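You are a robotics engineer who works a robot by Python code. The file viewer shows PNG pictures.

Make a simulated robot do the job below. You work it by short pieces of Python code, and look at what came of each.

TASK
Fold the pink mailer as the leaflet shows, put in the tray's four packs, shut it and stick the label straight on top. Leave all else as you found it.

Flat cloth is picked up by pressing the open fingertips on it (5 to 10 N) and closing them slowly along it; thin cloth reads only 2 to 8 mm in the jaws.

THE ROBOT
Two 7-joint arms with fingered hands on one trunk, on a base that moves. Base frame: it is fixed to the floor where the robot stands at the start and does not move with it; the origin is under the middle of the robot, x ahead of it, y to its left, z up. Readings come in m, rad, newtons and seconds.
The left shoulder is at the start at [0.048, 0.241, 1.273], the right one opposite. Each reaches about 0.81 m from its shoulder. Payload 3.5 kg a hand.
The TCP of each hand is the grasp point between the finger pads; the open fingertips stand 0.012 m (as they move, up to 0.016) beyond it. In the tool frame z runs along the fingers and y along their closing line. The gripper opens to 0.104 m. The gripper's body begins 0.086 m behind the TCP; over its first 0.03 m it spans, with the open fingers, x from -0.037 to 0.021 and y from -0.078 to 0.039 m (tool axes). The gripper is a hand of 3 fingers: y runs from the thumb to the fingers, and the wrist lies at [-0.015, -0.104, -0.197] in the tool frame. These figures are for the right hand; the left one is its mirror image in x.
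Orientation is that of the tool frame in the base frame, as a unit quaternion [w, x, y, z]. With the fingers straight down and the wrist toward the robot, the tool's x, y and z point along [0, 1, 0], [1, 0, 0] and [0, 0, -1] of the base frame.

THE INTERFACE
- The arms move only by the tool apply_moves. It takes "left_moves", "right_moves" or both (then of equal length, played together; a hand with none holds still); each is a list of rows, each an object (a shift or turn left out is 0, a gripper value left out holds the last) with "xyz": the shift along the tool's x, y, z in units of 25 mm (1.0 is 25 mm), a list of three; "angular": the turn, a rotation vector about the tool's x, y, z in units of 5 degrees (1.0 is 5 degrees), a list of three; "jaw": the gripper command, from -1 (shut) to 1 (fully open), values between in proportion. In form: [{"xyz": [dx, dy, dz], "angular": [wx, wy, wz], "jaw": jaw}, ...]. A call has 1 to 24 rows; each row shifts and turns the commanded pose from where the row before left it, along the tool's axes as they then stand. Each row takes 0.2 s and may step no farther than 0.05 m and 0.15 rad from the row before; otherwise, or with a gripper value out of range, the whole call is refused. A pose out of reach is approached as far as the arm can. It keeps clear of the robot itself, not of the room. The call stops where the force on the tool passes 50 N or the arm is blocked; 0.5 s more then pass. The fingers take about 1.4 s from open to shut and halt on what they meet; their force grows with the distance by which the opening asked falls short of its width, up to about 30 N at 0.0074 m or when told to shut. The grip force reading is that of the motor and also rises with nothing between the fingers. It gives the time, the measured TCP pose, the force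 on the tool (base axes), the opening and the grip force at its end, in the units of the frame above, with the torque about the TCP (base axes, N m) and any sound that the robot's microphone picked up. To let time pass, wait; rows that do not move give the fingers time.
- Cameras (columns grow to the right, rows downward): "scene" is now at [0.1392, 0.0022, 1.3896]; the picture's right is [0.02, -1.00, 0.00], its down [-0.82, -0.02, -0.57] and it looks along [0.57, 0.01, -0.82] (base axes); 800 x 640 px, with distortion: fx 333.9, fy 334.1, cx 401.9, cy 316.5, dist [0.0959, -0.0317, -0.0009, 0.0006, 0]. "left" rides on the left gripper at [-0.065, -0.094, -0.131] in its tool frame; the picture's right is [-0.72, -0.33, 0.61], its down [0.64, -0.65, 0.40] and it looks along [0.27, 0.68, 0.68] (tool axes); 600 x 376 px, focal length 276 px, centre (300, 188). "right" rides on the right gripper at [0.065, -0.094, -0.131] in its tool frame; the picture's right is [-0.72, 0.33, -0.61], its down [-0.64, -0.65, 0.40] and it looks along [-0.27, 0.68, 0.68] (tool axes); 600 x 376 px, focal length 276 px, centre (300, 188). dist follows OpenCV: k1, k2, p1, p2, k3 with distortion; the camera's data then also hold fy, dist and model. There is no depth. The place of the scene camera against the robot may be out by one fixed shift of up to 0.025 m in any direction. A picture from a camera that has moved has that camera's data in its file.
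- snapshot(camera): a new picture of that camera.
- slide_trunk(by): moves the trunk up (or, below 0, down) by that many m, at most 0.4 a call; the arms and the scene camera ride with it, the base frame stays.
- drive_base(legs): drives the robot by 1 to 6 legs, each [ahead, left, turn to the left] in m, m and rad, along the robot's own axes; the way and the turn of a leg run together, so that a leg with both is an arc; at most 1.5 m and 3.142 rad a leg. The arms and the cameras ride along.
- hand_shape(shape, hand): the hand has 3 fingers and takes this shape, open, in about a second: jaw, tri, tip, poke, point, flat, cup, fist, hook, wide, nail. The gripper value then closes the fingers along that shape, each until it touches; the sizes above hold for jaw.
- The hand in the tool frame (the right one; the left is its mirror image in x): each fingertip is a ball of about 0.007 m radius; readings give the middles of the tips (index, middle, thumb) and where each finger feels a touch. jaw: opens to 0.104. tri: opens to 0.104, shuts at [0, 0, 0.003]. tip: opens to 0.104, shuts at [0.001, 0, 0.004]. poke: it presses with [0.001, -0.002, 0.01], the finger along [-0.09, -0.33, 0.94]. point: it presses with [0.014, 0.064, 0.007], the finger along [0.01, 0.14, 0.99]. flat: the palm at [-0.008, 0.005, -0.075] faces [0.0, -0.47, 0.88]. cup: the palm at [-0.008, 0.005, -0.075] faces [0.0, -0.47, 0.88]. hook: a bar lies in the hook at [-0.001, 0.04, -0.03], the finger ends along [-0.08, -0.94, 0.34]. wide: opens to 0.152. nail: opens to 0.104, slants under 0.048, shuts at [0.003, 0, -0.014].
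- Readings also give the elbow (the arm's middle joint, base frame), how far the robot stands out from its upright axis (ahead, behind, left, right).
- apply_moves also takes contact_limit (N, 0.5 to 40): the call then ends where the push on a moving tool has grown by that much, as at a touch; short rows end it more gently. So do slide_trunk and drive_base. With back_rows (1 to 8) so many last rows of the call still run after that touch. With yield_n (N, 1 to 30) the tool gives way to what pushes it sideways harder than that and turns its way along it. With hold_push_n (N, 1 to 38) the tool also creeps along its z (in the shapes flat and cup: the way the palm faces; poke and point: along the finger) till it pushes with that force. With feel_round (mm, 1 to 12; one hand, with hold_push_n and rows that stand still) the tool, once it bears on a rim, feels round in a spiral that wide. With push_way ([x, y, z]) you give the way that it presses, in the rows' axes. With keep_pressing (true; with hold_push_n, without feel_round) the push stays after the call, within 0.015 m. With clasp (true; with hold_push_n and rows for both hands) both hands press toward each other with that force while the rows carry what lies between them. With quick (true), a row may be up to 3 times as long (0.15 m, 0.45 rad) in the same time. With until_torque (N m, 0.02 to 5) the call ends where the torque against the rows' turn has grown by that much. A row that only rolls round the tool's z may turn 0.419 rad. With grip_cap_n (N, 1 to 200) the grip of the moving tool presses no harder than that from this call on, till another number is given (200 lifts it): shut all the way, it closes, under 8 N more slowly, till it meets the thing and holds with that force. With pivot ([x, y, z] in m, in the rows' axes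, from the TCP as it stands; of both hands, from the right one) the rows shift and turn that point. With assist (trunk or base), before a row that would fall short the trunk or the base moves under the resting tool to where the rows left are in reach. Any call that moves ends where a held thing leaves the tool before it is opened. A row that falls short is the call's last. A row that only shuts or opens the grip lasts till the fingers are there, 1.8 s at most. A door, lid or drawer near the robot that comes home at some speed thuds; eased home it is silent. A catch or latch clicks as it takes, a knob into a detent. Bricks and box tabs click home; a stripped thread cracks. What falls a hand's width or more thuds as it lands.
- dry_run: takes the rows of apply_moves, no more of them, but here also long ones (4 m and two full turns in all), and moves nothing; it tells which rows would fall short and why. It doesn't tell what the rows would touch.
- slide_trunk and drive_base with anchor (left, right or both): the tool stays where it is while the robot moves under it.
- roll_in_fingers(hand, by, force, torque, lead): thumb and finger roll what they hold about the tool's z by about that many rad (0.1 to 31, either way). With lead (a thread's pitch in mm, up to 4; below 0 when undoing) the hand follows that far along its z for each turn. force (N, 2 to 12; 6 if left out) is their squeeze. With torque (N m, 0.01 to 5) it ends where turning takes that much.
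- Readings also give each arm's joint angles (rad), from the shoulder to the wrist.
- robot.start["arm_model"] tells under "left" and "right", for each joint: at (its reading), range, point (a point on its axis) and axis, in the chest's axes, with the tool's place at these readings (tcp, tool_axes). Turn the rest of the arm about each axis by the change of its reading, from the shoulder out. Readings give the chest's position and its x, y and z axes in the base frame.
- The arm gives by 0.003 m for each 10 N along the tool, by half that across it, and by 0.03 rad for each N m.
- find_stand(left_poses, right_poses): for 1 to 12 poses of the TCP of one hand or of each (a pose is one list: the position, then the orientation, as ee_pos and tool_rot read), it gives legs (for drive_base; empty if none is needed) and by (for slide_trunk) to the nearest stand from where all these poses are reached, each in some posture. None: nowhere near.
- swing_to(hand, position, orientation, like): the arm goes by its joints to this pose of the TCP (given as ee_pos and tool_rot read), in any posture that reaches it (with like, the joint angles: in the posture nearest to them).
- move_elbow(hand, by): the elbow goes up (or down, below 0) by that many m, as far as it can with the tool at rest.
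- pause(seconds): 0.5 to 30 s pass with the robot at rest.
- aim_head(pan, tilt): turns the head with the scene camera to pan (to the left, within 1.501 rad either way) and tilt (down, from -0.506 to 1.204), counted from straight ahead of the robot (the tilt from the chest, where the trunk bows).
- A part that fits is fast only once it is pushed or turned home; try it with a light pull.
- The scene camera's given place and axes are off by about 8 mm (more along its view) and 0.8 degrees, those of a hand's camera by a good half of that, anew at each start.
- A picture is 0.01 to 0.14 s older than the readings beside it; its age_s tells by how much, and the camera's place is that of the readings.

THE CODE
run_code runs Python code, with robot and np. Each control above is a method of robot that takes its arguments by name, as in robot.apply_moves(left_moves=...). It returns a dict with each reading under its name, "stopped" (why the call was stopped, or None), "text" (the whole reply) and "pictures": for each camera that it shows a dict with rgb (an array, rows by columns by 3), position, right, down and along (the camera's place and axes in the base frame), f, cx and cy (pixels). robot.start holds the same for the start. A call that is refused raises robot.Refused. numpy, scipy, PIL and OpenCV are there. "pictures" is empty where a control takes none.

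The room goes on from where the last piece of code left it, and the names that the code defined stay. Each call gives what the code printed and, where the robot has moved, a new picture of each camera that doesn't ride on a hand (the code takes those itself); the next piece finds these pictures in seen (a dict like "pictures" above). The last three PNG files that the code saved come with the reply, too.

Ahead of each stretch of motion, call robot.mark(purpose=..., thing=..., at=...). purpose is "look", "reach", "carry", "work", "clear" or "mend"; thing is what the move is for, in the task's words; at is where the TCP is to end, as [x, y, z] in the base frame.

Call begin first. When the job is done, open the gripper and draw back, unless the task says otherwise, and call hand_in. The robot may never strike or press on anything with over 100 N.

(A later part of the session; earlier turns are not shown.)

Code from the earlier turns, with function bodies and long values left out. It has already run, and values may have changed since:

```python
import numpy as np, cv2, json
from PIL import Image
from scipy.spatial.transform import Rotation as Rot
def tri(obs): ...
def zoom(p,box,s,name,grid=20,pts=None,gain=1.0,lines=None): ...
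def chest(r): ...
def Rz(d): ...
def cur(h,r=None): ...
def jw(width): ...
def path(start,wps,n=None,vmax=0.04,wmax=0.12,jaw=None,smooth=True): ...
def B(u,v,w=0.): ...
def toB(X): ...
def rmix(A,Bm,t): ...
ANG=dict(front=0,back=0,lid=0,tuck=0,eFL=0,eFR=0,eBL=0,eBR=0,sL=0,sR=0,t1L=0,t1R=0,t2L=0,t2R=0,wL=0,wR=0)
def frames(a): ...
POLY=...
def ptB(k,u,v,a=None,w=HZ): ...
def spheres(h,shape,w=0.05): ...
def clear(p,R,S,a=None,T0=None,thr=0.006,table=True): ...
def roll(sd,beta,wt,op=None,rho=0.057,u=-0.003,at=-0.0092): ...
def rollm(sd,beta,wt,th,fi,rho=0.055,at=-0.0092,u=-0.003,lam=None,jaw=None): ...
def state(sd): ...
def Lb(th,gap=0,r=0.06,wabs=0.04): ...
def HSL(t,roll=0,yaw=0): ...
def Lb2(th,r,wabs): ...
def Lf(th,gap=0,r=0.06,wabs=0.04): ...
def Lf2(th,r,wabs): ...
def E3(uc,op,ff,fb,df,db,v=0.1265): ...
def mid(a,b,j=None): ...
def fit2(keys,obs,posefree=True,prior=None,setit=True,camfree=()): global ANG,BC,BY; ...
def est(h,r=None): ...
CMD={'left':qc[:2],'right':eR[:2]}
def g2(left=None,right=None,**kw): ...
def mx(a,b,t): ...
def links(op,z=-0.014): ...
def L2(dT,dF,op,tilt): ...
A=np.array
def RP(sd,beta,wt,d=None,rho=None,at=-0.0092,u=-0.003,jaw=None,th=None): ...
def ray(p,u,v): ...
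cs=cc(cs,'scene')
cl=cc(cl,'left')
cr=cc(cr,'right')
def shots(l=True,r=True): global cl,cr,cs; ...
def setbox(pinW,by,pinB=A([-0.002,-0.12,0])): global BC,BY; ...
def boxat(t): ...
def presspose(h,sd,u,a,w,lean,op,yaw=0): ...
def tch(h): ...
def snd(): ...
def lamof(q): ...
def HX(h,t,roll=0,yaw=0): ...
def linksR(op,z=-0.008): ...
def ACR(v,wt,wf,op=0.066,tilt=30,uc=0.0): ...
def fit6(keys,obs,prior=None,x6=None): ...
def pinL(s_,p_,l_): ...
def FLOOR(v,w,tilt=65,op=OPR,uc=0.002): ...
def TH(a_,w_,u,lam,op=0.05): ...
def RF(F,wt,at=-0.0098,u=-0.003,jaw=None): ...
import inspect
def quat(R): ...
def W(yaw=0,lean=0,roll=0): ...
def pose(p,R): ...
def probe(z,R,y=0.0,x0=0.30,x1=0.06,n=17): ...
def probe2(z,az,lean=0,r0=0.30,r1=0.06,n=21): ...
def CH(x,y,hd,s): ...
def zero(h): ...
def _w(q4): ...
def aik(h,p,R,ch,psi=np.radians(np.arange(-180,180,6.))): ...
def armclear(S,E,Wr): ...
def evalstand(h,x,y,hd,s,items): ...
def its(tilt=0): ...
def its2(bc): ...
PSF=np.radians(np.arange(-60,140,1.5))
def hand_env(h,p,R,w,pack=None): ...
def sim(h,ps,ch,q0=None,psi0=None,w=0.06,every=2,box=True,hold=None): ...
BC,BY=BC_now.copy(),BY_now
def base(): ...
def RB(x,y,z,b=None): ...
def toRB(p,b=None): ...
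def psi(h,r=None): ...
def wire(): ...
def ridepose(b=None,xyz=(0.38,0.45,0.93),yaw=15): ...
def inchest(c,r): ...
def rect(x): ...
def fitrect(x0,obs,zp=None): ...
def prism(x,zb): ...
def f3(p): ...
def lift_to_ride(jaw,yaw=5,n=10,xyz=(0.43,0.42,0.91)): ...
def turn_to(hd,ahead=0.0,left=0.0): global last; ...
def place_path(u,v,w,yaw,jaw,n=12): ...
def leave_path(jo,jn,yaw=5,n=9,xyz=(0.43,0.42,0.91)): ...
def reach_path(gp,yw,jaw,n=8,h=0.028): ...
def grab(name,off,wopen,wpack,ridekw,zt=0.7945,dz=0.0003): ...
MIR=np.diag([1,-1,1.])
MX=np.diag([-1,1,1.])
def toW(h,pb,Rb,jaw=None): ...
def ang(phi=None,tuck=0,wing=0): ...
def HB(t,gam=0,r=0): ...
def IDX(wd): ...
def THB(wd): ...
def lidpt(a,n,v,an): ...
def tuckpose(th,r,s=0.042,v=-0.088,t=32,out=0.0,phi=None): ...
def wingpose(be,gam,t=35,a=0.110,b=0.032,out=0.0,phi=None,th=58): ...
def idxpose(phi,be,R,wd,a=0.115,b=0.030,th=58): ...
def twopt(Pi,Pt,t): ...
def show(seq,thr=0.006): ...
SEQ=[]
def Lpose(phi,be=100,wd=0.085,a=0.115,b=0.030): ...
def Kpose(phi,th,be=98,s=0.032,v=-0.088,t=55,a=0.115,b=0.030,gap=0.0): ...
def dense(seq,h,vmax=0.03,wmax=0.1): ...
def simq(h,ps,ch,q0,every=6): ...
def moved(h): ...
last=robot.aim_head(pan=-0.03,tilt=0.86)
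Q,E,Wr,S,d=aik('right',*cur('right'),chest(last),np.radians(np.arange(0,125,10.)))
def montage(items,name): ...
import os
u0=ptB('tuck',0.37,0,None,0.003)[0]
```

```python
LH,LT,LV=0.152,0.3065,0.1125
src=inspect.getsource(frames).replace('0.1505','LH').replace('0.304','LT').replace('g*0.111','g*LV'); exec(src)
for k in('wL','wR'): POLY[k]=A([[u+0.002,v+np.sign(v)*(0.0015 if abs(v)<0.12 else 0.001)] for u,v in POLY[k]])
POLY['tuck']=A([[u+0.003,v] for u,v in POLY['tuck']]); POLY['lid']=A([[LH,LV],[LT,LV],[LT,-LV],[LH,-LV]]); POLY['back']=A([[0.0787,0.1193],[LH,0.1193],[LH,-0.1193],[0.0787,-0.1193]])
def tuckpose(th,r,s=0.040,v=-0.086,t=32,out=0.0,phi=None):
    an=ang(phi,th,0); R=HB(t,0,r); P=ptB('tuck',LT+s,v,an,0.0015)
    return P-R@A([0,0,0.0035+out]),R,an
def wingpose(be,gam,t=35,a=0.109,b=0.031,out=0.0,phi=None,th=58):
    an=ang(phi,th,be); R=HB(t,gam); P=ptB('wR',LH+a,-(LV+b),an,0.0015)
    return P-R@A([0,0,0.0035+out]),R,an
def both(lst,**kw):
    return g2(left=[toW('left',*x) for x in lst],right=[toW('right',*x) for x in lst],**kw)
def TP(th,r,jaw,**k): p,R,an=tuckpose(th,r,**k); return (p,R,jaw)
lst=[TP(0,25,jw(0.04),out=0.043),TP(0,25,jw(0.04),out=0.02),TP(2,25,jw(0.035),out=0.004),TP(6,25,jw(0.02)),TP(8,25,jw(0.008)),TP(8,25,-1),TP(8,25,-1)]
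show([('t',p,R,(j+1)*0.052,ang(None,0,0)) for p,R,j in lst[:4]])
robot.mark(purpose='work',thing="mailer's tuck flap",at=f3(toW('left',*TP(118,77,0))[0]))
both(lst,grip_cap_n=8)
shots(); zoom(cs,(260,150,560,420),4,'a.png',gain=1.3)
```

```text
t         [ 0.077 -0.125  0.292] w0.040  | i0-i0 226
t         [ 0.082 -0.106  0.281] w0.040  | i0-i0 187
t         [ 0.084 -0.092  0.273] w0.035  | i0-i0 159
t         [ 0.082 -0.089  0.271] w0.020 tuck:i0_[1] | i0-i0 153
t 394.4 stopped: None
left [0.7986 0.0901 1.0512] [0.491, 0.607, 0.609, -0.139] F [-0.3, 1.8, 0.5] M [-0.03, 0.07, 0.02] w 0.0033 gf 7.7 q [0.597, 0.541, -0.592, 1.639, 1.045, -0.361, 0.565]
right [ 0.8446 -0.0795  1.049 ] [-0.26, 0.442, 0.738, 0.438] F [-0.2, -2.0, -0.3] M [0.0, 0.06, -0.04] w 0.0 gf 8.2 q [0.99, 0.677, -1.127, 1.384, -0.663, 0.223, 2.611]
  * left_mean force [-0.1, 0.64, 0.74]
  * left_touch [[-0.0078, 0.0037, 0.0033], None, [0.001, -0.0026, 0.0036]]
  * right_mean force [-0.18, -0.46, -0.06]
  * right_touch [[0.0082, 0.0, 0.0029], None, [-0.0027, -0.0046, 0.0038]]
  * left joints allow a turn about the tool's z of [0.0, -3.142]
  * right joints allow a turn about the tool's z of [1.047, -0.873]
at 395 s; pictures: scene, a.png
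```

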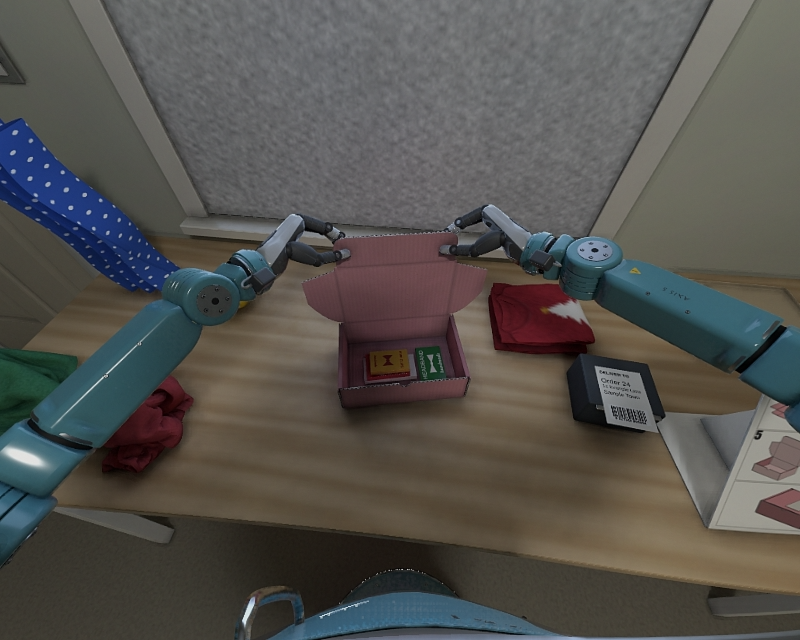

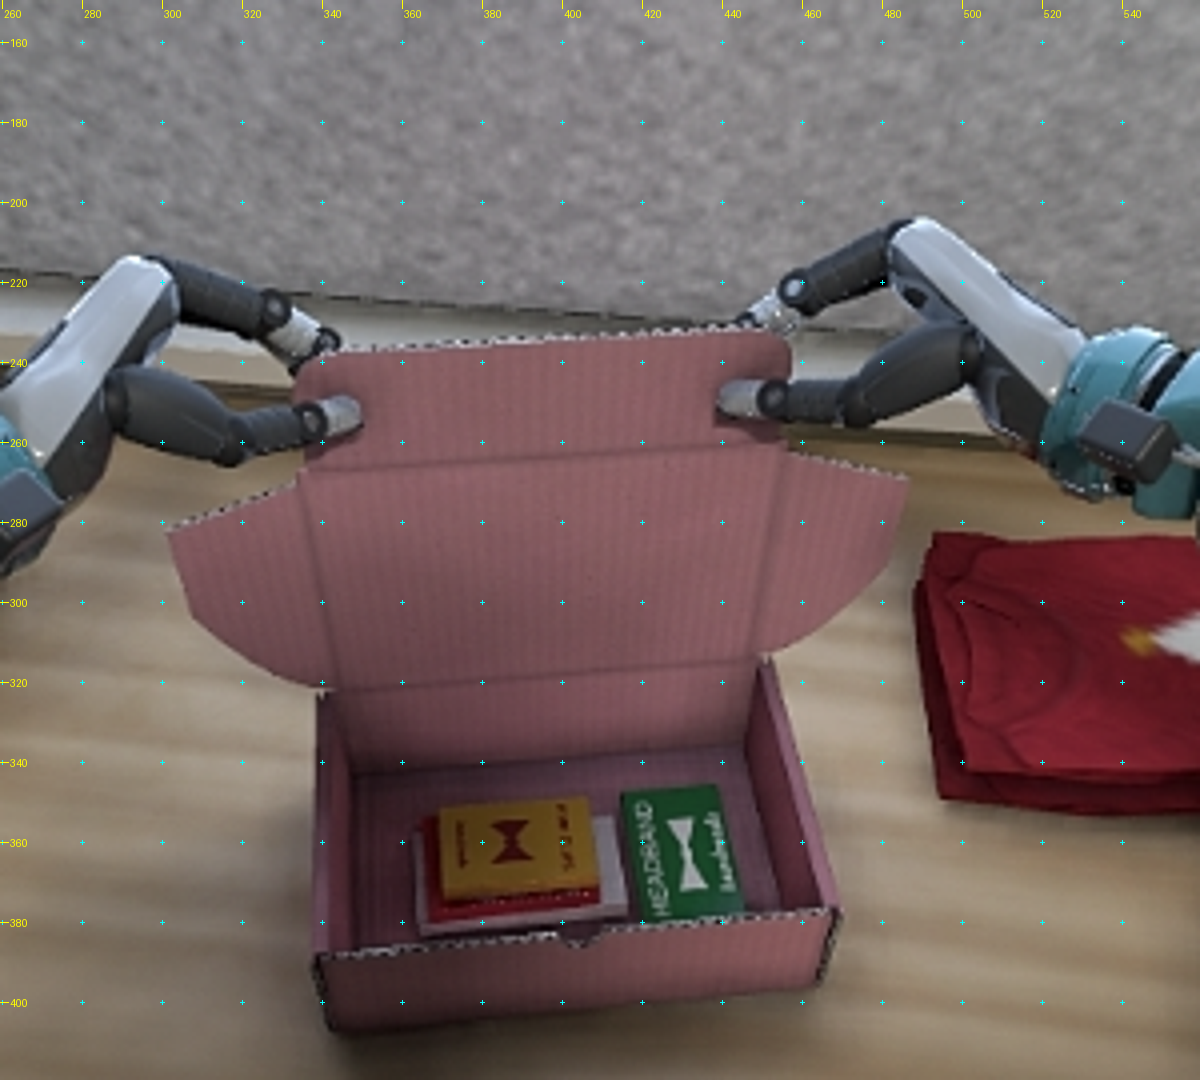

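```python
ks=np.cumsum([0.5]+[1]*10+[0.5])/11
lst=[TP(8+110*k,25+52*k,-1) for k in ks]
both(lst)
shots(); zoom(cs,(260,150,560,420),4,'a.png',gain=1.3)
zoom(cl,(0,0,600,376),2.2,'b.png',grid=50,gain=1.3)
```

```text
t 397.9 stopped: None
left [0.7675 0.0804 0.9934] [0.634, 0.657, 0.357, 0.197] F [0.1, 1.1, -0.3] M [-0.06, 0.08, 0.03] w 0.0032 gf 8.1 q [0.705, 0.499, -1.169, 1.072, 0.646, 1.011, 0.471]
right [ 0.8131 -0.0871  0.9916] [0.034, 0.183, 0.727, 0.661] F [0.5, -0.8, -0.1] M [-0.01, 0.06, -0.04] w 0.0014 gf 8.2 q [0.62, 0.145, -0.25, 0.721, -0.564, 1.223, 1.141]
  * left_touch [[-0.0085, 0.0039, 0.0033], None, [0.0021, -0.0024, 0.0024]]
  * right_touch [[0.0073, 0.0013, 0.0028], [-0.0085, -0.0034, 0.0009], [-0.0025, -0.0039, 0.0033]]
  * left joints allow a turn about the tool's z of [3.142, -1.047]
  * right joints allow a turn about the tool's z of [4.363, -0.175]
at 398 s; pictures: scene, a.png, b.png
```

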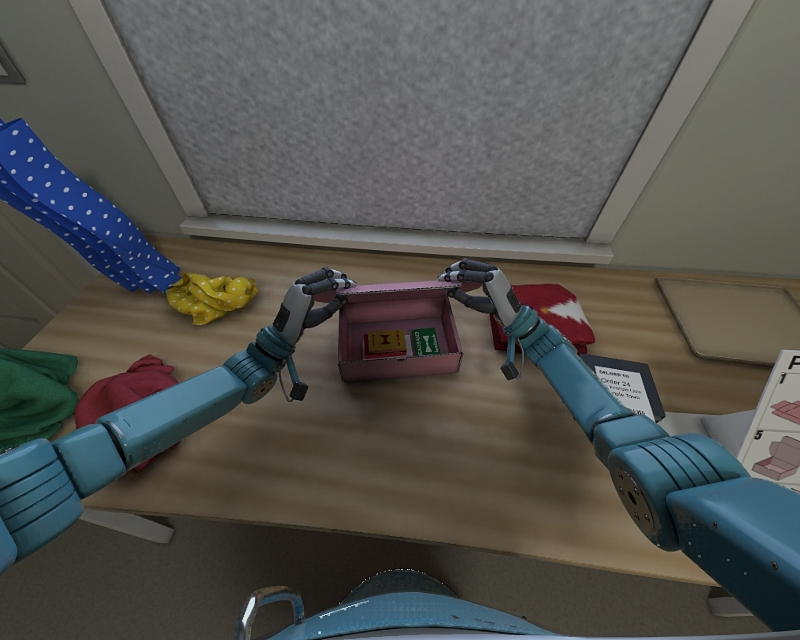

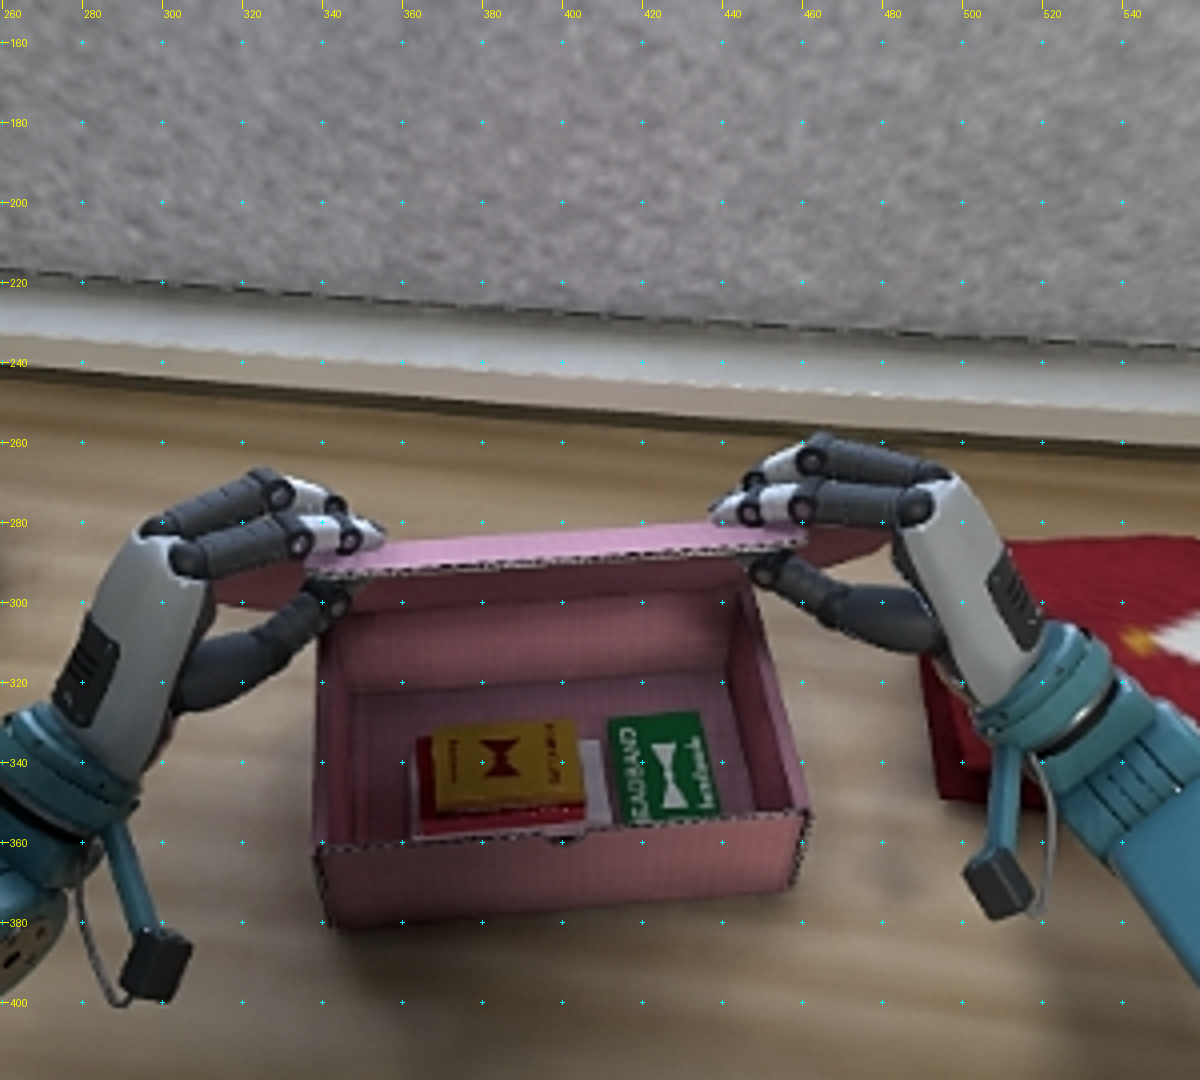

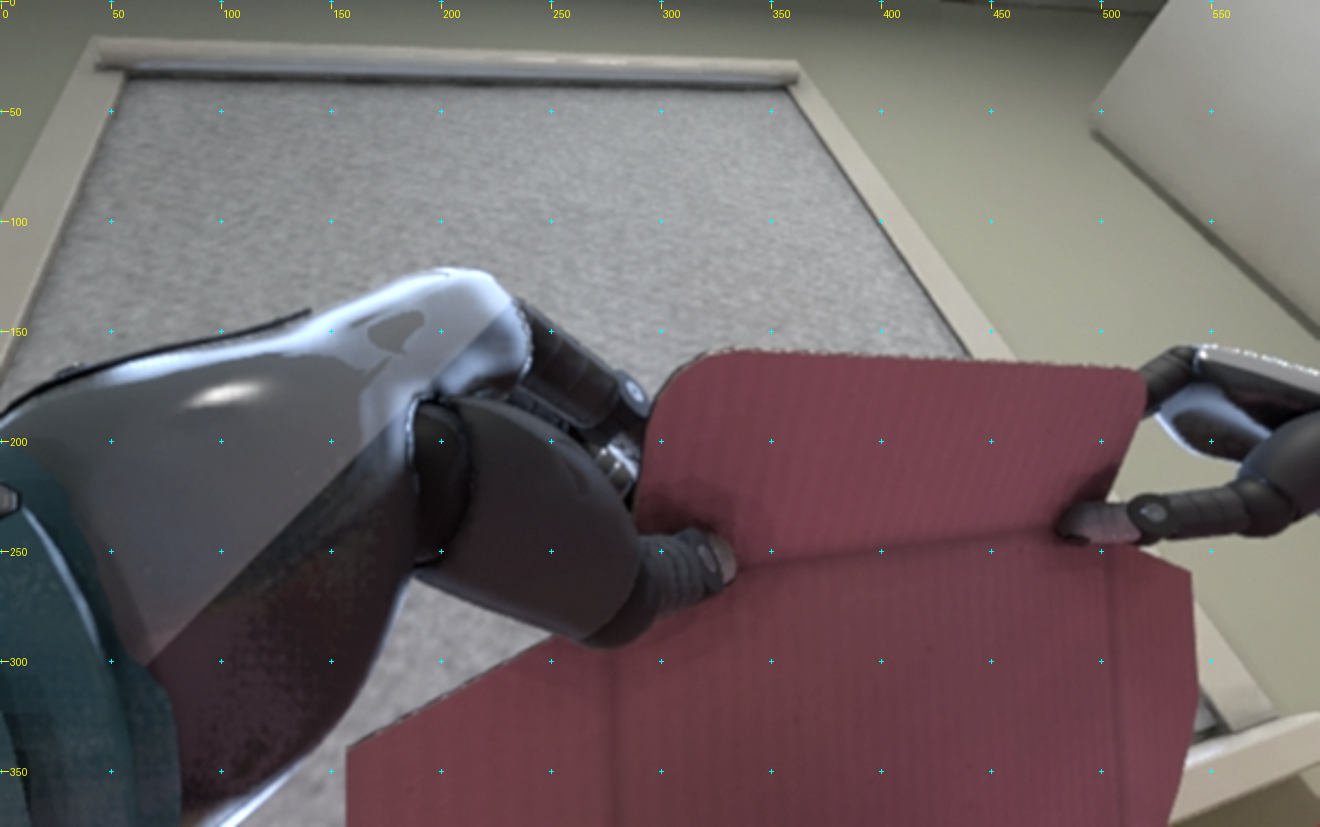

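```python
zoom(cs,(300,260,500,400),6,'a.png',grid=10,gain=1.4)
zoom(cr,(0,0,600,376),2.2,'c.png',grid=50,gain=1.4)
print(np.round(POLY['wL'],4).tolist(),POLY['sR'])
```

```text
[[0.154, 0.1125], [0.158, 0.126], [0.172, 0.146], [0.192, 0.162], [0.217, 0.176], [0.277, 0.176], [0.299, 0.1125]] [(-0.08, -0.123), (-0.08, -0.1955), (0.08, -0.1955), (0.08, -0.123)]
at 398 s; pictures: a.png, c.png
```

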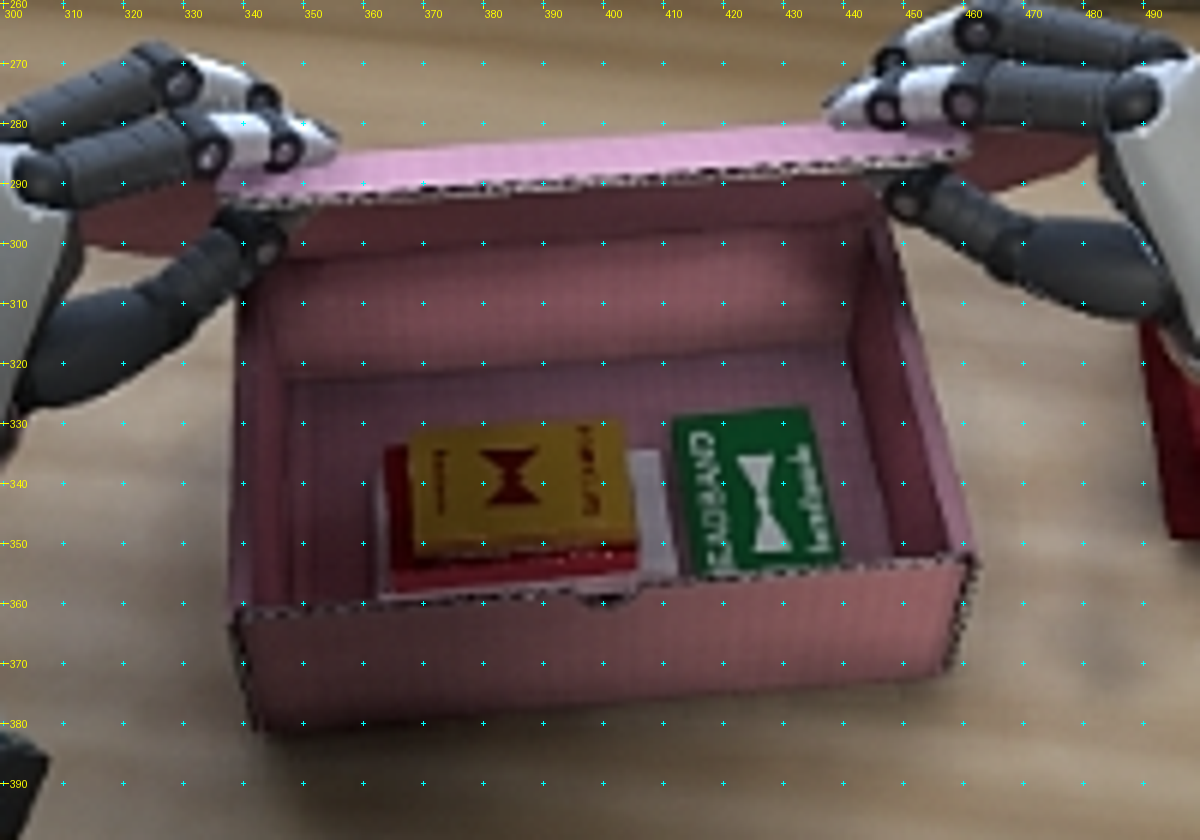

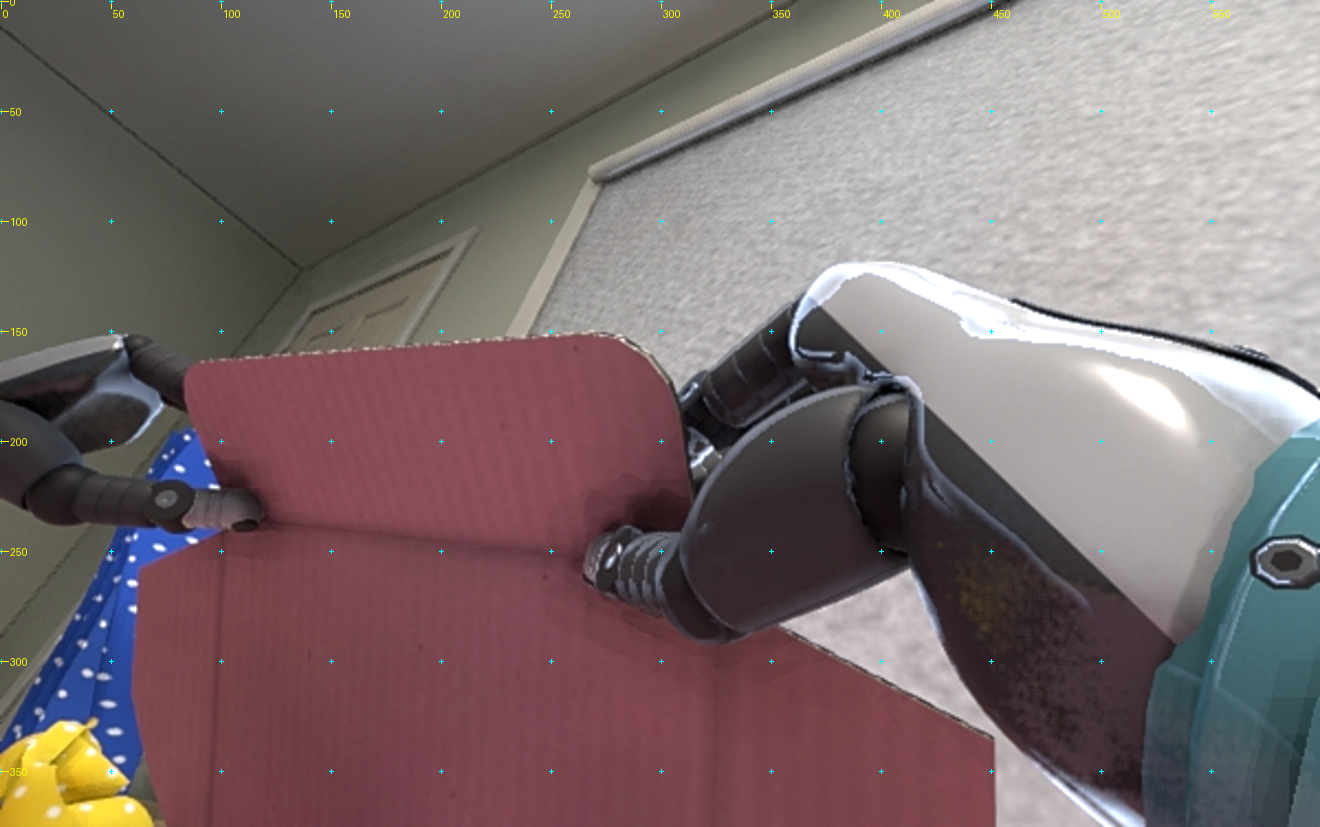

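```python
BC0,BYa=BC.copy(),BY
BC=B(0.06,0,0); ANG.update(lid=28,tuck=35)
obs=[(cs,'front',-0.1525,0.1193,339.5,362.5),(cs,'front',-0.1525,-0.1193,460,352.5),(cs,'floor',-0.0787,0.1193,343,381.5),(cs,'floor',-0.0787,-0.1193,457,371.5),(cs,'floor',0.0772,0.1145,347,323),(cs,'floor',0.0772,-0.1145,441.5,316.5),
(cl,'wL',0.277,0.176,157.5,339.5,0.003),(cl,'wR',0.277,-0.176,541,259.5,0.003),(cr,'wR',0.277,-0.176,451,335.5,0.003),(cr,'wL',0.277,0.176,63.5,257.5,0.003),
(cl,'tuck',0.369,0.103,303,172,0.003),(cl,'tuck',0.369,-0.103,517.5,169.5,0.003),(cr,'tuck',0.369,-0.103,296,160,0.003),(cr,'tuck',0.369,0.103,86,167,0.003)]
fit2(['lid','tuck'],obs)
def inpanel(k,P,an=None):
    M=frames(an or ANG)[k]; return M[:3,:3].T@(toB(P)-M[:3,3])
def tips(h): p,R=cur(h); return [p+R@A(t) for t in last[h+'_fingertips']]
for h in('left','right'): print(h,toB(cur(h)[0]).round(4),[(inpanel('tuck',t)-[LT,0,0]).round(4).tolist() for t in tips(h)])
zoom(cs,(300,260,500,400),6,'a.png',grid=0,gain=1.4,lines=wire())
```

```text
{'lid': np.float64(33.4), 'tuck': np.float64(24.0)} [ 0.798  -0.0025  0.78  ] 13.61 res [ 0.2 -0.4  0.2  0.3  1.2  0.8 -1.4  1.7  0.2  1.9 -0.8  1.9 -1.3  4.  -2.4 -1.7 -0.7  1.5  5.2 -0.2  1.  -5.9  1.8  1.6  1.2 -1.1  0.2  3.5]
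left [-0.0102  0.0877  0.2134] [[0.0177, 0.0807, -0.0026], [0.0038, 0.0909, -0.0065], [0.0077, 0.0867, 0.0097]]
right [-0.0053 -0.0858  0.2116] [[0.0122, -0.0785, -0.0032], [-0.0028, -0.0894, -0.004], [0.0034, -0.0842, 0.0085]]
at 398 s; pictures: a.png
```

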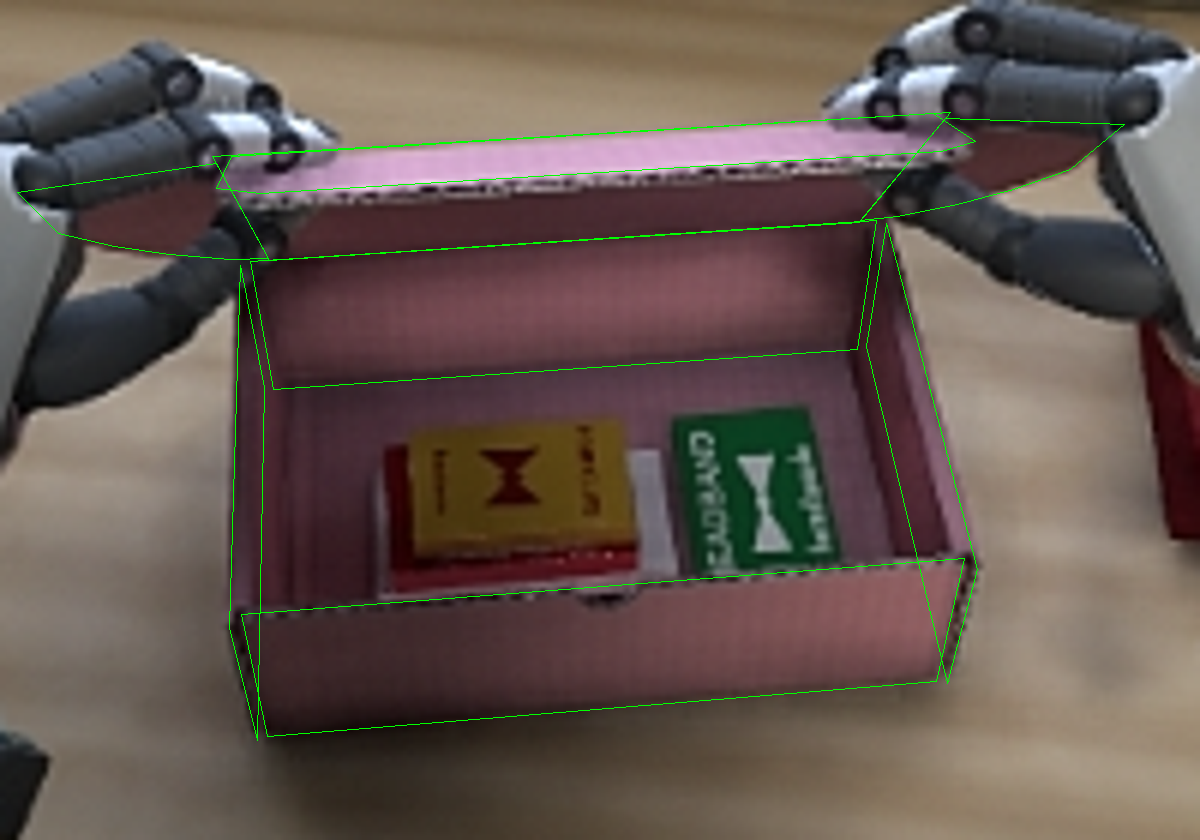

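```python
PH=-17.
def tuckidx(th,r,wd,phi,s=0.046,v=-0.081,t=32):
    an=ang(phi,th,0); R=HB(t,0,r); P=ptB('tuck',LT+s,v,an,-0.0062)
    return P-R@IDX(wd),R,an
SA=[]
for k in np.linspace(0.1,1,5):
    phi=31.5+(PH-31.5)*k; th=24-12*min(1,2*k); r=77+(PH+12-77)*k
    p,R,an=tuckpose(th,r,s=0.006+0.034*k,phi=phi); SA.append(('A%.1f'%k,p,R,0.014,an))
for th in(30,60,90):
    p,R,an=tuckpose(th,th+PH,phi=PH); SA.append(('F%d'%th,p,R,0.003,an))
for th,wd in((100,0.012),(115,0.02),(130,0.024)):
    p,R,an=tuckidx(th,77,wd,PH); SA.append(('P%d'%th,p,R,wd,an))
show(SA)
for b,s in(((0.305,-0.08,11.),-0.05),):
    for h in('right','left'):
        ch=CH(*b,s); Q,E,Wr,S,d=aik(h,*cur(h),ch,PSF); k=np.linalg.norm(Q[:,:7]-last[h+'_joint angles'],axis=1).argmin()
        print(h); simq(h,[list(cur(h))+[None]]+dense(SA,h),ch,Q[k,:7],every=5)
print(robot.find_stand(right_poses=[pose(*toW('right',*SA[-1][1:3])[:2])],left_poses=[pose(*toW('left',*SA[-1][1:3])[:2])])['text'])
```

```text
A0.1      [ 0.003 -0.089  0.221] w0.014 tuck:i0_[4] | i0-i0 153
A0.3      [ 0.029 -0.089  0.24 ] w0.014 tuck:i0_[4] | i0-i0 153
A0.6      [ 0.06  -0.089  0.255] w0.014 tuck:i0_[5] | i0-i0 153
A0.8      [ 0.094 -0.089  0.263] w0.014 tuck:i0_[6] | i0-i0 153
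A1.0      [ 0.13  -0.089  0.265] w0.014  | i0-i0 153
F30       [ 0.117 -0.089  0.264] w0.003 tuck:m0_[1] | i0-i0 153
F60       [ 0.098 -0.089  0.254] w0.003 tuck:i0_[1] | i0-i0 153
F90       [ 0.086 -0.089  0.236] w0.003 tuck:i0_[1] | i0-i0 153
P100      [ 0.082 -0.088  0.223] w0.012 tuck:m0_[-2] | i0-i0 150
P115      [ 0.079 -0.088  0.207] w0.020 tuck:m0_[-5] | i0-i0 150
P130      [ 0.079 -0.088  0.193] w0.024 tuck:m0+[-6] | i0-i0 150
right
0 [-0.01 -0.09  0.21] d0.46 psi25 [ 0.22  0.32 -0.22  1.53 -0.55  0.88  1.31] j0.00 el [ 0.49 -0.38  0.94] arm122 disp47
5 [ 0.03 -0.09  0.24] d0.41 psi48 [ 0.38  0.64 -0.5   1.77 -0.59  0.29  1.91] j0.10 el [ 0.53 -0.45  0.99] arm63 
10 [ 0.07 -0.09  0.26] d0.42 psi79 [ 1.05  0.91 -1.22  1.76  1.09 -0.    0.94] j1.61 el [ 0.62 -0.49  1.11] arm32 
13 [ 0.09 -0.09  0.26] d0.44 psi85 [ 1.32  0.87 -1.43  1.64  1.7  -0.16  0.65] j0.31 el [ 0.65 -0.47  1.15] arm60 
15 [ 0.11 -0.09  0.26] d0.46 psi83 [ 1.35  0.8  -1.37  1.51  1.8  -0.37  0.65] j0.10 el [ 0.66 -0.46  1.15] arm66 
20 [ 0.12 -0.09  0.26] d0.47 psi79 [ 1.29  0.78 -1.3   1.48  1.8  -0.34  0.55] j0.08 el [ 0.66 -0.45  1.14] arm58 
25 [ 0.1  -0.09  0.26] d0.45 psi59 [ 0.81  0.69 -0.79  1.58  1.95 -0.24 -0.22] j0.22 el [ 0.61 -0.45  1.05] arm36 
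30 [ 0.09 -0.09  0.24] d0.48 psi24 [ 0.49  0.31 -0.24  1.44  2.2  -0.63 -1.19] j0.16 el [ 0.56 -0.36  0.96] arm115 
35 [ 0.08 -0.09  0.21] d0.52 psi9 [ 0.51  0.12 -0.05  1.11  2.35 -1.08 -1.76] j0.05 el [ 0.56 -0.31  0.96] arm160 disp67
36 [ 0.08 -0.09  0.19] d0.53 psi9 [ 0.52  0.12 -0.06  1.03  2.37 -1.12 -1.81] j0.07 el [ 0.56 -0.31  0.96] arm161 disp62
min clearance 0.027
left
0 [-0.01  0.09  0.21] d0.43 psi67 [ 0.52  0.72 -1.05  1.67  0.73  0.77  0.21] j0.00 el [0.39 0.36 1.  ] arm697 
5 [0.03 0.09 0.24] d0.39 psi57 [ 0.48  0.71 -0.77  1.88  1.16  0.15  0.17] j0.14 el [0.39 0.37 1.  ] arm700 
10 [0.07 0.09 0.26] d0.39 psi32 [ 0.47  0.42 -0.36  1.87  0.94 -0.59  0.53] j0.10 el [0.42 0.3  0.97] arm707 
15 [0.11 0.09 0.26] d0.44 psi30 [ 0.75  0.37 -0.38  1.64  0.98 -0.97  0.8 ] j0.07 el [0.49 0.3  1.01] arm725 
20 [0.12 0.09 0.26] d0.44 psi30 [ 0.75  0.37 -0.38  1.62  0.99 -0.89  0.73] j0.07 el [0.49 0.3  1.01] arm725 
25 [0.1  0.09 0.26] d0.43 psi33 [ 0.56  0.41 -0.41  1.7   1.13 -0.46  0.27] j0.13 el [0.44 0.3  0.98] arm715 
27 [0.1  0.09 0.25] d0.43 psi34 [ 0.52  0.42 -0.44  1.68  1.48 -0.3  -0.21] j0.31 el [0.43 0.3  0.97] arm713 
28 [0.1  0.09 0.25] d0.44 psi25 [ 0.45  0.31 -0.32  1.65  1.67 -0.38 -0.56] j0.36 el [0.42 0.27 0.96] arm713 
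30 [0.09 0.09 0.24] d0.45 psi12 [ 0.4   0.14 -0.15  1.57  1.9  -0.57 -1.07] j0.23 el [0.42 0.23 0.94] arm707 
35 [0.08 0.09 0.21] d0.50 psi-6 [ 0.41 -0.06  0.09  1.26  2.12 -1.03 -1.74] j0.05 el [0.43 0.18 0.94] arm662 
36 [0.08 0.09 0.19] d0.51 psi-7 [ 0.42 -0.07  0.12  1.19  2.12 -1.07 -1.78] j0.07 el [0.44 0.17 0.94] arm659 
min clearance 0.446
legs: []
by: -0.3
at 398 s; pictures: scene
```

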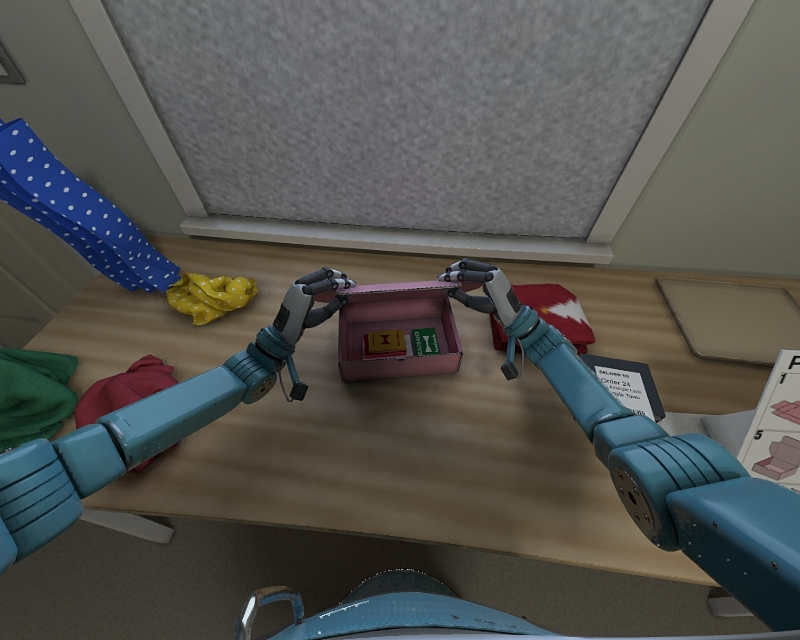

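```python
def tuckidx(th,r,wd,phi,s=0.046,v=-0.081,t=75):
    an=ang(phi,th,0); R=HB(t,0,r); P=ptB('tuck',LT+s,v,an,-0.0062)
    return P-R@IDX(wd),R,an
PH=-16.; TT=76
SA=[]
for k in np.linspace(0.1,1,5):
    phi=31.5+(PH-31.5)*k; th=24-12*min(1,2*k); r=77+(PH+12-77)*k
    p,R,an=tuckpose(th,r,s=0.006+0.036*k,phi=phi,t=32+(TT-32)*k); SA.append(('A%.1f'%k,p,R,0.014,an))
for th in(30,60,90):
    p,R,an=tuckpose(th,th+PH,s=0.042,phi=PH,t=TT); SA.append(('F%d'%th,p,R,0.003,an))
for th,wd in((100,0.012),(115,0.02),(130,0.024)):
    p,R,an=tuckidx(th,80,wd,PH,s=0.044,t=TT); SA.append(('P%d'%th,p,R,wd,an))
show(SA)
for h in('right','left'):
    print(h); simq(h,[list(cur(h))+[None]]+dense(SA,h),chest(last),last[h+'_joint angles'],every=4)
```

```text
A0.1      [ 0.003 -0.089  0.221] w0.014 tuck:i0_[4] | i0-i0 152
A0.3      [ 0.027 -0.088  0.241] w0.014 tuck:i0_[4] | i0-i0 151
A0.6      [ 0.058 -0.088  0.256] w0.014 tuck:i0_[5] | i0-i0 150
A0.8      [ 0.091 -0.087  0.266] w0.014 tuck:i0_[6] | cam-cam 123
A1.0      [ 0.127 -0.087  0.269] w0.014  | cam-cam 69
F30       [ 0.113 -0.087  0.268] w0.003 tuck:m0_[1] | cam-cam 69
F60       [ 0.093 -0.087  0.257] w0.003 tuck:i0_[1] | cam-cam 69
F90       [ 0.08  -0.087  0.237] w0.003 tuck:m0_[1] | cam-cam 69
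P100      [ 0.076 -0.088  0.224] w0.012 tuck:m0_[-0] | cam-cam 71
P115      [ 0.074 -0.088  0.209] w0.020 tuck:m0_[-1] | cam-cam 71
P130      [ 0.074 -0.088  0.195] w0.024 tuck:m0_[-2] | cam-cam 71
right
0 [-0.01 -0.09  0.21] d0.56 psi18 [ 0.63  0.14 -0.24  0.7  -0.57  1.23  1.15] j0.02 el [ 0.5  -0.33  1.03] arm158 disp47
1 [ 0.   -0.09  0.22] d0.53 psi21 [ 0.5   0.2  -0.27  1.03 -0.59  0.9   1.3 ] j0.33 el [ 0.47 -0.35  1.01] arm153 disp68
4 [ 0.02 -0.09  0.24] d0.49 psi34 [ 0.5   0.36 -0.48  1.35 -0.66  0.38  1.61] j0.17 el [ 0.47 -0.4   1.02] arm139 
8 [ 0.05 -0.09  0.25] d0.46 psi77 [ 1.05  0.67 -1.28  1.52 -0.3  -0.23  1.95] j0.23 el [ 0.55 -0.45  1.14] arm108 
12 [ 0.08 -0.09  0.26] d0.49 psi108 [ 1.67  0.52 -1.95  1.36  0.62 -0.33  1.68] j0.25 el [ 0.61 -0.41  1.27] arm199 
13 [ 0.09 -0.09  0.27] d0.50 psi119 [ 1.79  0.42 -2.13  1.27  0.95 -0.29  1.54] j0.33 el [ 0.61 -0.38  1.3 ] arm236 
14 [ 0.1  -0.09  0.27] d0.52 psi115 [ 1.76  0.37 -2.05  1.14  1.38 -0.39  1.09] j0.45 el [ 0.61 -0.36  1.29] arm242 
16 [ 0.12 -0.09  0.27] d0.56 psi106 [ 1.68  0.19 -1.86  0.74  1.71 -0.7   0.59] j0.24 el [ 0.62 -0.31  1.27] arm258 
17 NO d=0.586
20 [ 0.12 -0.09  0.27] d0.53 psi113 [ 1.73  0.28 -1.98  1.02  1.33 -0.54  1.02] j0.24 el [ 0.62 -0.33  1.29] arm250 
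22 [ 0.11 -0.09  0.27] d0.51 psi106 [ 1.67  0.39 -1.89  1.24  0.74 -0.54  1.45] j0.31 el [ 0.61 -0.37  1.27] arm218 
24 [ 0.1  -0.09  0.26] d0.48 psi97 [ 1.51  0.48 -1.75  1.38  0.25 -0.62  1.69] j0.23 el [ 0.61 -0.39  1.23] arm177 
28 [ 0.09 -0.09  0.25] d0.47 psi87 [ 1.23  0.52 -1.58  1.46 -0.56 -0.73  2.06] j0.20 el [ 0.58 -0.41  1.16] arm128 
32 [ 0.08 -0.09  0.24] d0.51 psi87 [ 1.07  0.43 -1.61  1.24 -1.22 -0.95  2.49] j0.13 el [ 0.57 -0.39  1.11] arm130 
36 [ 0.07 -0.09  0.21] d0.55 psi92 [ 1.    0.27 -1.71  0.88 -1.47 -1.18  2.77] j0.08 el [ 0.55 -0.34  1.09] arm162 
37 [ 0.07 -0.09  0.2 ] d0.56 psi92 [ 0.97  0.23 -1.71  0.78 -1.5  -1.19  2.83] j0.11 el [ 0.55 -0.33  1.08] arm174 
min clearance 0.047
left
0 [-0.01  0.09  0.21] d0.53 psi70 [ 0.7   0.5  -1.16  1.08  0.65  1.    0.47] j0.01 el [0.38 0.3  1.05] arm697 
4 [0.02 0.09 0.24] d0.46 psi51 [ 0.53  0.53 -0.77  1.53  0.96  0.23  0.15] j0.20 el [0.35 0.3  1.04] arm672 
8 [0.05 0.09 0.25] d0.43 psi9 [ 0.44  0.08 -0.19  1.67  0.52 -0.62  0.15] j0.15 el [0.36 0.19 1.  ] arm652 
12 [0.08 0.09 0.26] d0.46 psi4 [ 0.71 -0.03 -0.16  1.52  0.24 -1.09  0.35] j0.10 el [0.44 0.17 1.05] arm640 
16 [0.12 0.09 0.27] d0.54 psi7 [ 1.11 -0.08 -0.19  0.98  0.18 -1.3   0.39] j0.19 el [0.51 0.16 1.14] arm637 
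20 [0.12 0.09 0.27] d0.51 psi9 [ 0.98 -0.07 -0.24  1.18  0.09 -1.23  0.41] j0.12 el [0.49 0.16 1.11] arm625 
24 [0.1  0.09 0.26] d0.47 psi9 [ 0.7  -0.04 -0.29  1.49 -0.07 -0.94  0.44] j0.09 el [0.43 0.16 1.04] arm602 
28 [0.09 0.09 0.25] d0.46 psi3 [ 0.47 -0.07 -0.25  1.55 -0.32 -0.45  0.49] j0.14 el [0.38 0.14 1.  ] arm584 
32 [0.08 0.09 0.24] d0.49 psi-18 [ 0.37 -0.28  0.02  1.34 -0.63  0.25  0.46] j0.19 el [0.36 0.09 1.  ] arm580 
36 [0.07 0.09 0.21] d0.54 psi-27 [ 0.43 -0.32  0.2   1.01 -0.56  0.73  0.25] j0.07 el [0.38 0.08 1.01] arm578 
37 [0.07 0.09 0.2 ] d0.55 psi-27 [ 0.46 -0.31  0.22  0.92 -0.53  0.79  0.21] j0.09 el [0.38 0.09 1.01] arm579 
min clearance 0.376
at 398 s; pictures: none, as the robot has not moved
```

```python
PH=-15.; TT=86; VL=-0.055
def bx(h):
    p,R=CMD[h]; pb,Rb=toB(p),Rz(BY).T@R
    return (MIR@pb,MIR@Rb@MX) if h=='left' else (pb,Rb)
pL0,RL0=bx('left'); pR0,RR0=bx('right')
n=16; LA=[];ANS=[]
for k in np.clip((np.cumsum([0,0,0.4]+[1]*(n-4)+[0.5]))/(n-3.1),0,1):
    phi=31.5+(PH-31.5)*k; th=24-5*k; r=77+(PH+19-77)*k
    p,R,an=tuckpose(th,r,s=0.006+0.038*k,v=-0.086+(VL+0.086)*k,phi=phi,t=32+(TT-32)*k)
    if k==0: p,R=pL0,RL0
    LA.append((p,R,jw(0.016))); ANS.append(an)
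wait=(A([0.03,-0.225,0.225]),HB(35,15))
RA=[(pR0,RR0,jw(0.03))]*2+[(x[0],x[1],jw(0.04)) for x in path([pR0,RR0],[[pR0-RR0@A([0,0,0.05]),rmix(RR0,wait[1],0.1)],[A([-0.02,-0.19,0.225]),rmix(RR0,wait[1],0.55)],wait],n=n-2)]
for l,r,an in list(zip(LA,RA,ANS))[::2]:
    a=toW('left',*l);b=toW('right',*r); print(l[0].round(3),clear(a[0],a[1],spheres('left','jaw',0.016),an,table=False),'|',r[0].round(3),clear(b[0],b[1],spheres('right','jaw',0.035),an,thr=0.012,table=False))
print(max(np.linalg.norm(Rot.from_matrix(a[1].T@b[1]).as_rotvec()) for a,b in zip(LA[:-1],LA[1:])))
def Fpose(th,pre=0.0):
    p,R,an=tuckpose(th,th+PH,s=0.044,v=VL,phi=PH,t=TT); return (p+A([-np.sin(np.radians(-PH)),0,-np.cos(np.radians(PH))])*pre,R,-1)
FO=[Fpose(th) for th in np.linspace(19,92,10)]+[(*tuckidx(th,80,wd,PH,s=0.045,v=VL+0.006,t=TT)[:2],jw(wd)) for th,wd in((102,0.012),(116,0.02),(130,0.024))]
simq('left',[toW('left',*x) for x in LA+FO],chest(last),last['left_joint angles'],every=3)
simq('right',[toW('right',*x) for x in RA],chest(last),last['right_joint angles'],every=3)
g2(left=[toW('left',*x) for x in LA],right=[toW('right',*x) for x in RA],dry=True)
```

```text
[-0.01  -0.09   0.213] tuck:i0_[4] | [-0.008 -0.088  0.213] 
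[-0.004 -0.088  0.214] tuck:i0_[5] | [-0.017 -0.104  0.215] tuck:i0_[7]
[ 0.01  -0.083  0.228] tuck:i0_[5] | [-0.03  -0.142  0.22 ] 
[ 0.026 -0.078  0.241]  | [-0.026 -0.163  0.222] 
[ 0.045 -0.072  0.252]  | [-0.022 -0.183  0.224] 
[ 0.065 -0.067  0.261]  | [-0.009 -0.198  0.225] 
[ 0.088 -0.062  0.268]  | [ 0.008 -0.21   0.225] 
[ 0.112 -0.057  0.271]  | [ 0.026 -0.222  0.225] 
0.12283454824303944
0 [-0.01  0.09  0.21] d0.53 psi70 [ 0.7   0.5  -1.16  1.07  0.63  1.01  0.48] j0.01 el [0.39 0.3  1.05] arm700 
3 [0.   0.09 0.22] d0.50 psi66 [ 0.66  0.55 -1.08  1.28  0.77  0.73  0.36] j0.22 el [0.37 0.31 1.05] arm683 
6 [0.03 0.08 0.24] d0.44 psi24 [ 0.36  0.25 -0.41  1.62  0.75 -0.12  0.  ] j0.34 el [0.33 0.23 1.  ] arm644 
9 [0.05 0.07 0.26] d0.43 psi-2 [ 0.46 -0.11 -0.16  1.69  0.16 -0.76  0.21] j0.18 el [0.38 0.14 1.  ] arm609 
12 [0.09 0.06 0.27] d0.47 psi-3 [ 0.77 -0.22 -0.14  1.44 -0.12 -1.17  0.32] j0.12 el [0.45 0.12 1.06] arm584 
15 [0.12 0.06 0.27] d0.55 psi2 [ 1.15 -0.26 -0.14  0.89 -0.19 -1.28  0.38] j0.15 el [0.51 0.11 1.16] arm577 
18 [0.11 0.06 0.27] d0.50 psi2 [ 0.85 -0.24 -0.24  1.3  -0.32 -1.14  0.4 ] j0.17 el [0.47 0.11 1.08] arm553 
21 [0.09 0.06 0.26] d0.47 psi0 [ 0.53 -0.2  -0.33  1.49 -0.67 -0.68  0.63] j0.18 el [0.4  0.11 1.02] arm522 
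23 [0.08 0.06 0.25] d0.48 psi3 [ 0.44 -0.14 -0.4   1.4  -1.43 -0.44  1.4 ] j0.60 el [0.37 0.12 1.  ] arm516 
24 [0.08 0.06 0.24] d0.50 psi18 [ 0.5  -0.01 -0.61  1.28 -1.73 -0.63  1.88] j0.48 el [0.38 0.15 1.01] arm517 
25 [0.07 0.06 0.24] d0.52 psi27 [ 0.57  0.03 -0.75  1.1  -1.94 -0.83  2.19] j0.31 el [0.4  0.16 1.01] arm519 
27 [0.07 0.06 0.21] d0.55 psi32 [ 0.6   0.   -0.83  0.91 -2.03 -0.98  2.37] j0.08 el [0.4  0.16 1.02] arm521 
28 [0.07 0.06 0.19] d0.56 psi33 [ 0.63 -0.02 -0.86  0.81 -2.04 -1.03  2.43] j0.10 el [0.41 0.15 1.02] arm522 
min clearance 0.321
0 [-0.01 -0.09  0.21] d0.56 psi18 [ 0.62  0.15 -0.24  0.72 -0.57  1.24  1.15] j0.01 el [ 0.5  -0.33  1.03] arm156 disp45
3 [-0.03 -0.13  0.22] d0.53 psi25 [ 0.43  0.29 -0.23  1.09 -0.56  1.01  1.38] j0.22 el [ 0.45 -0.39  1.01] arm116 disp32
6 [-0.03 -0.16  0.22] d0.49 psi38 [ 0.36  0.47 -0.31  1.34 -0.59  0.64  1.75] j0.13 el [ 0.44 -0.44  1.02] arm87 disp69
9 [-0.02 -0.19  0.22] d0.47 psi59 [ 0.47  0.74 -0.58  1.49 -0.55  0.31  2.16] j0.15 el [ 0.45 -0.5   1.07] arm61 
12 [ 0.01 -0.21  0.22] d0.47 psi84 [ 0.96  0.94 -1.22  1.46 -0.42  0.12  2.58] j0.26 el [ 0.51 -0.52  1.15] arm52 
15 [ 0.03 -0.22  0.22] d0.49 psi105 [ 1.47  0.89 -1.86  1.34 -0.26  0.15  2.91] j0.13 el [ 0.55 -0.51  1.23] arm87 
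min clearance 0.032
every row is in reach
left fingertips at the last pose, as now bent (base frame): [[0.908, 0.072, 1.05], [0.902, 0.089, 1.049], [0.892, 0.077, 1.05]]
right fingertips at the last pose, as now bent (base frame): [[0.887, -0.206, 1.006], [0.883, -0.216, 0.992], [0.872, -0.211, 1.002]]
at 398 s; pictures: scene
```

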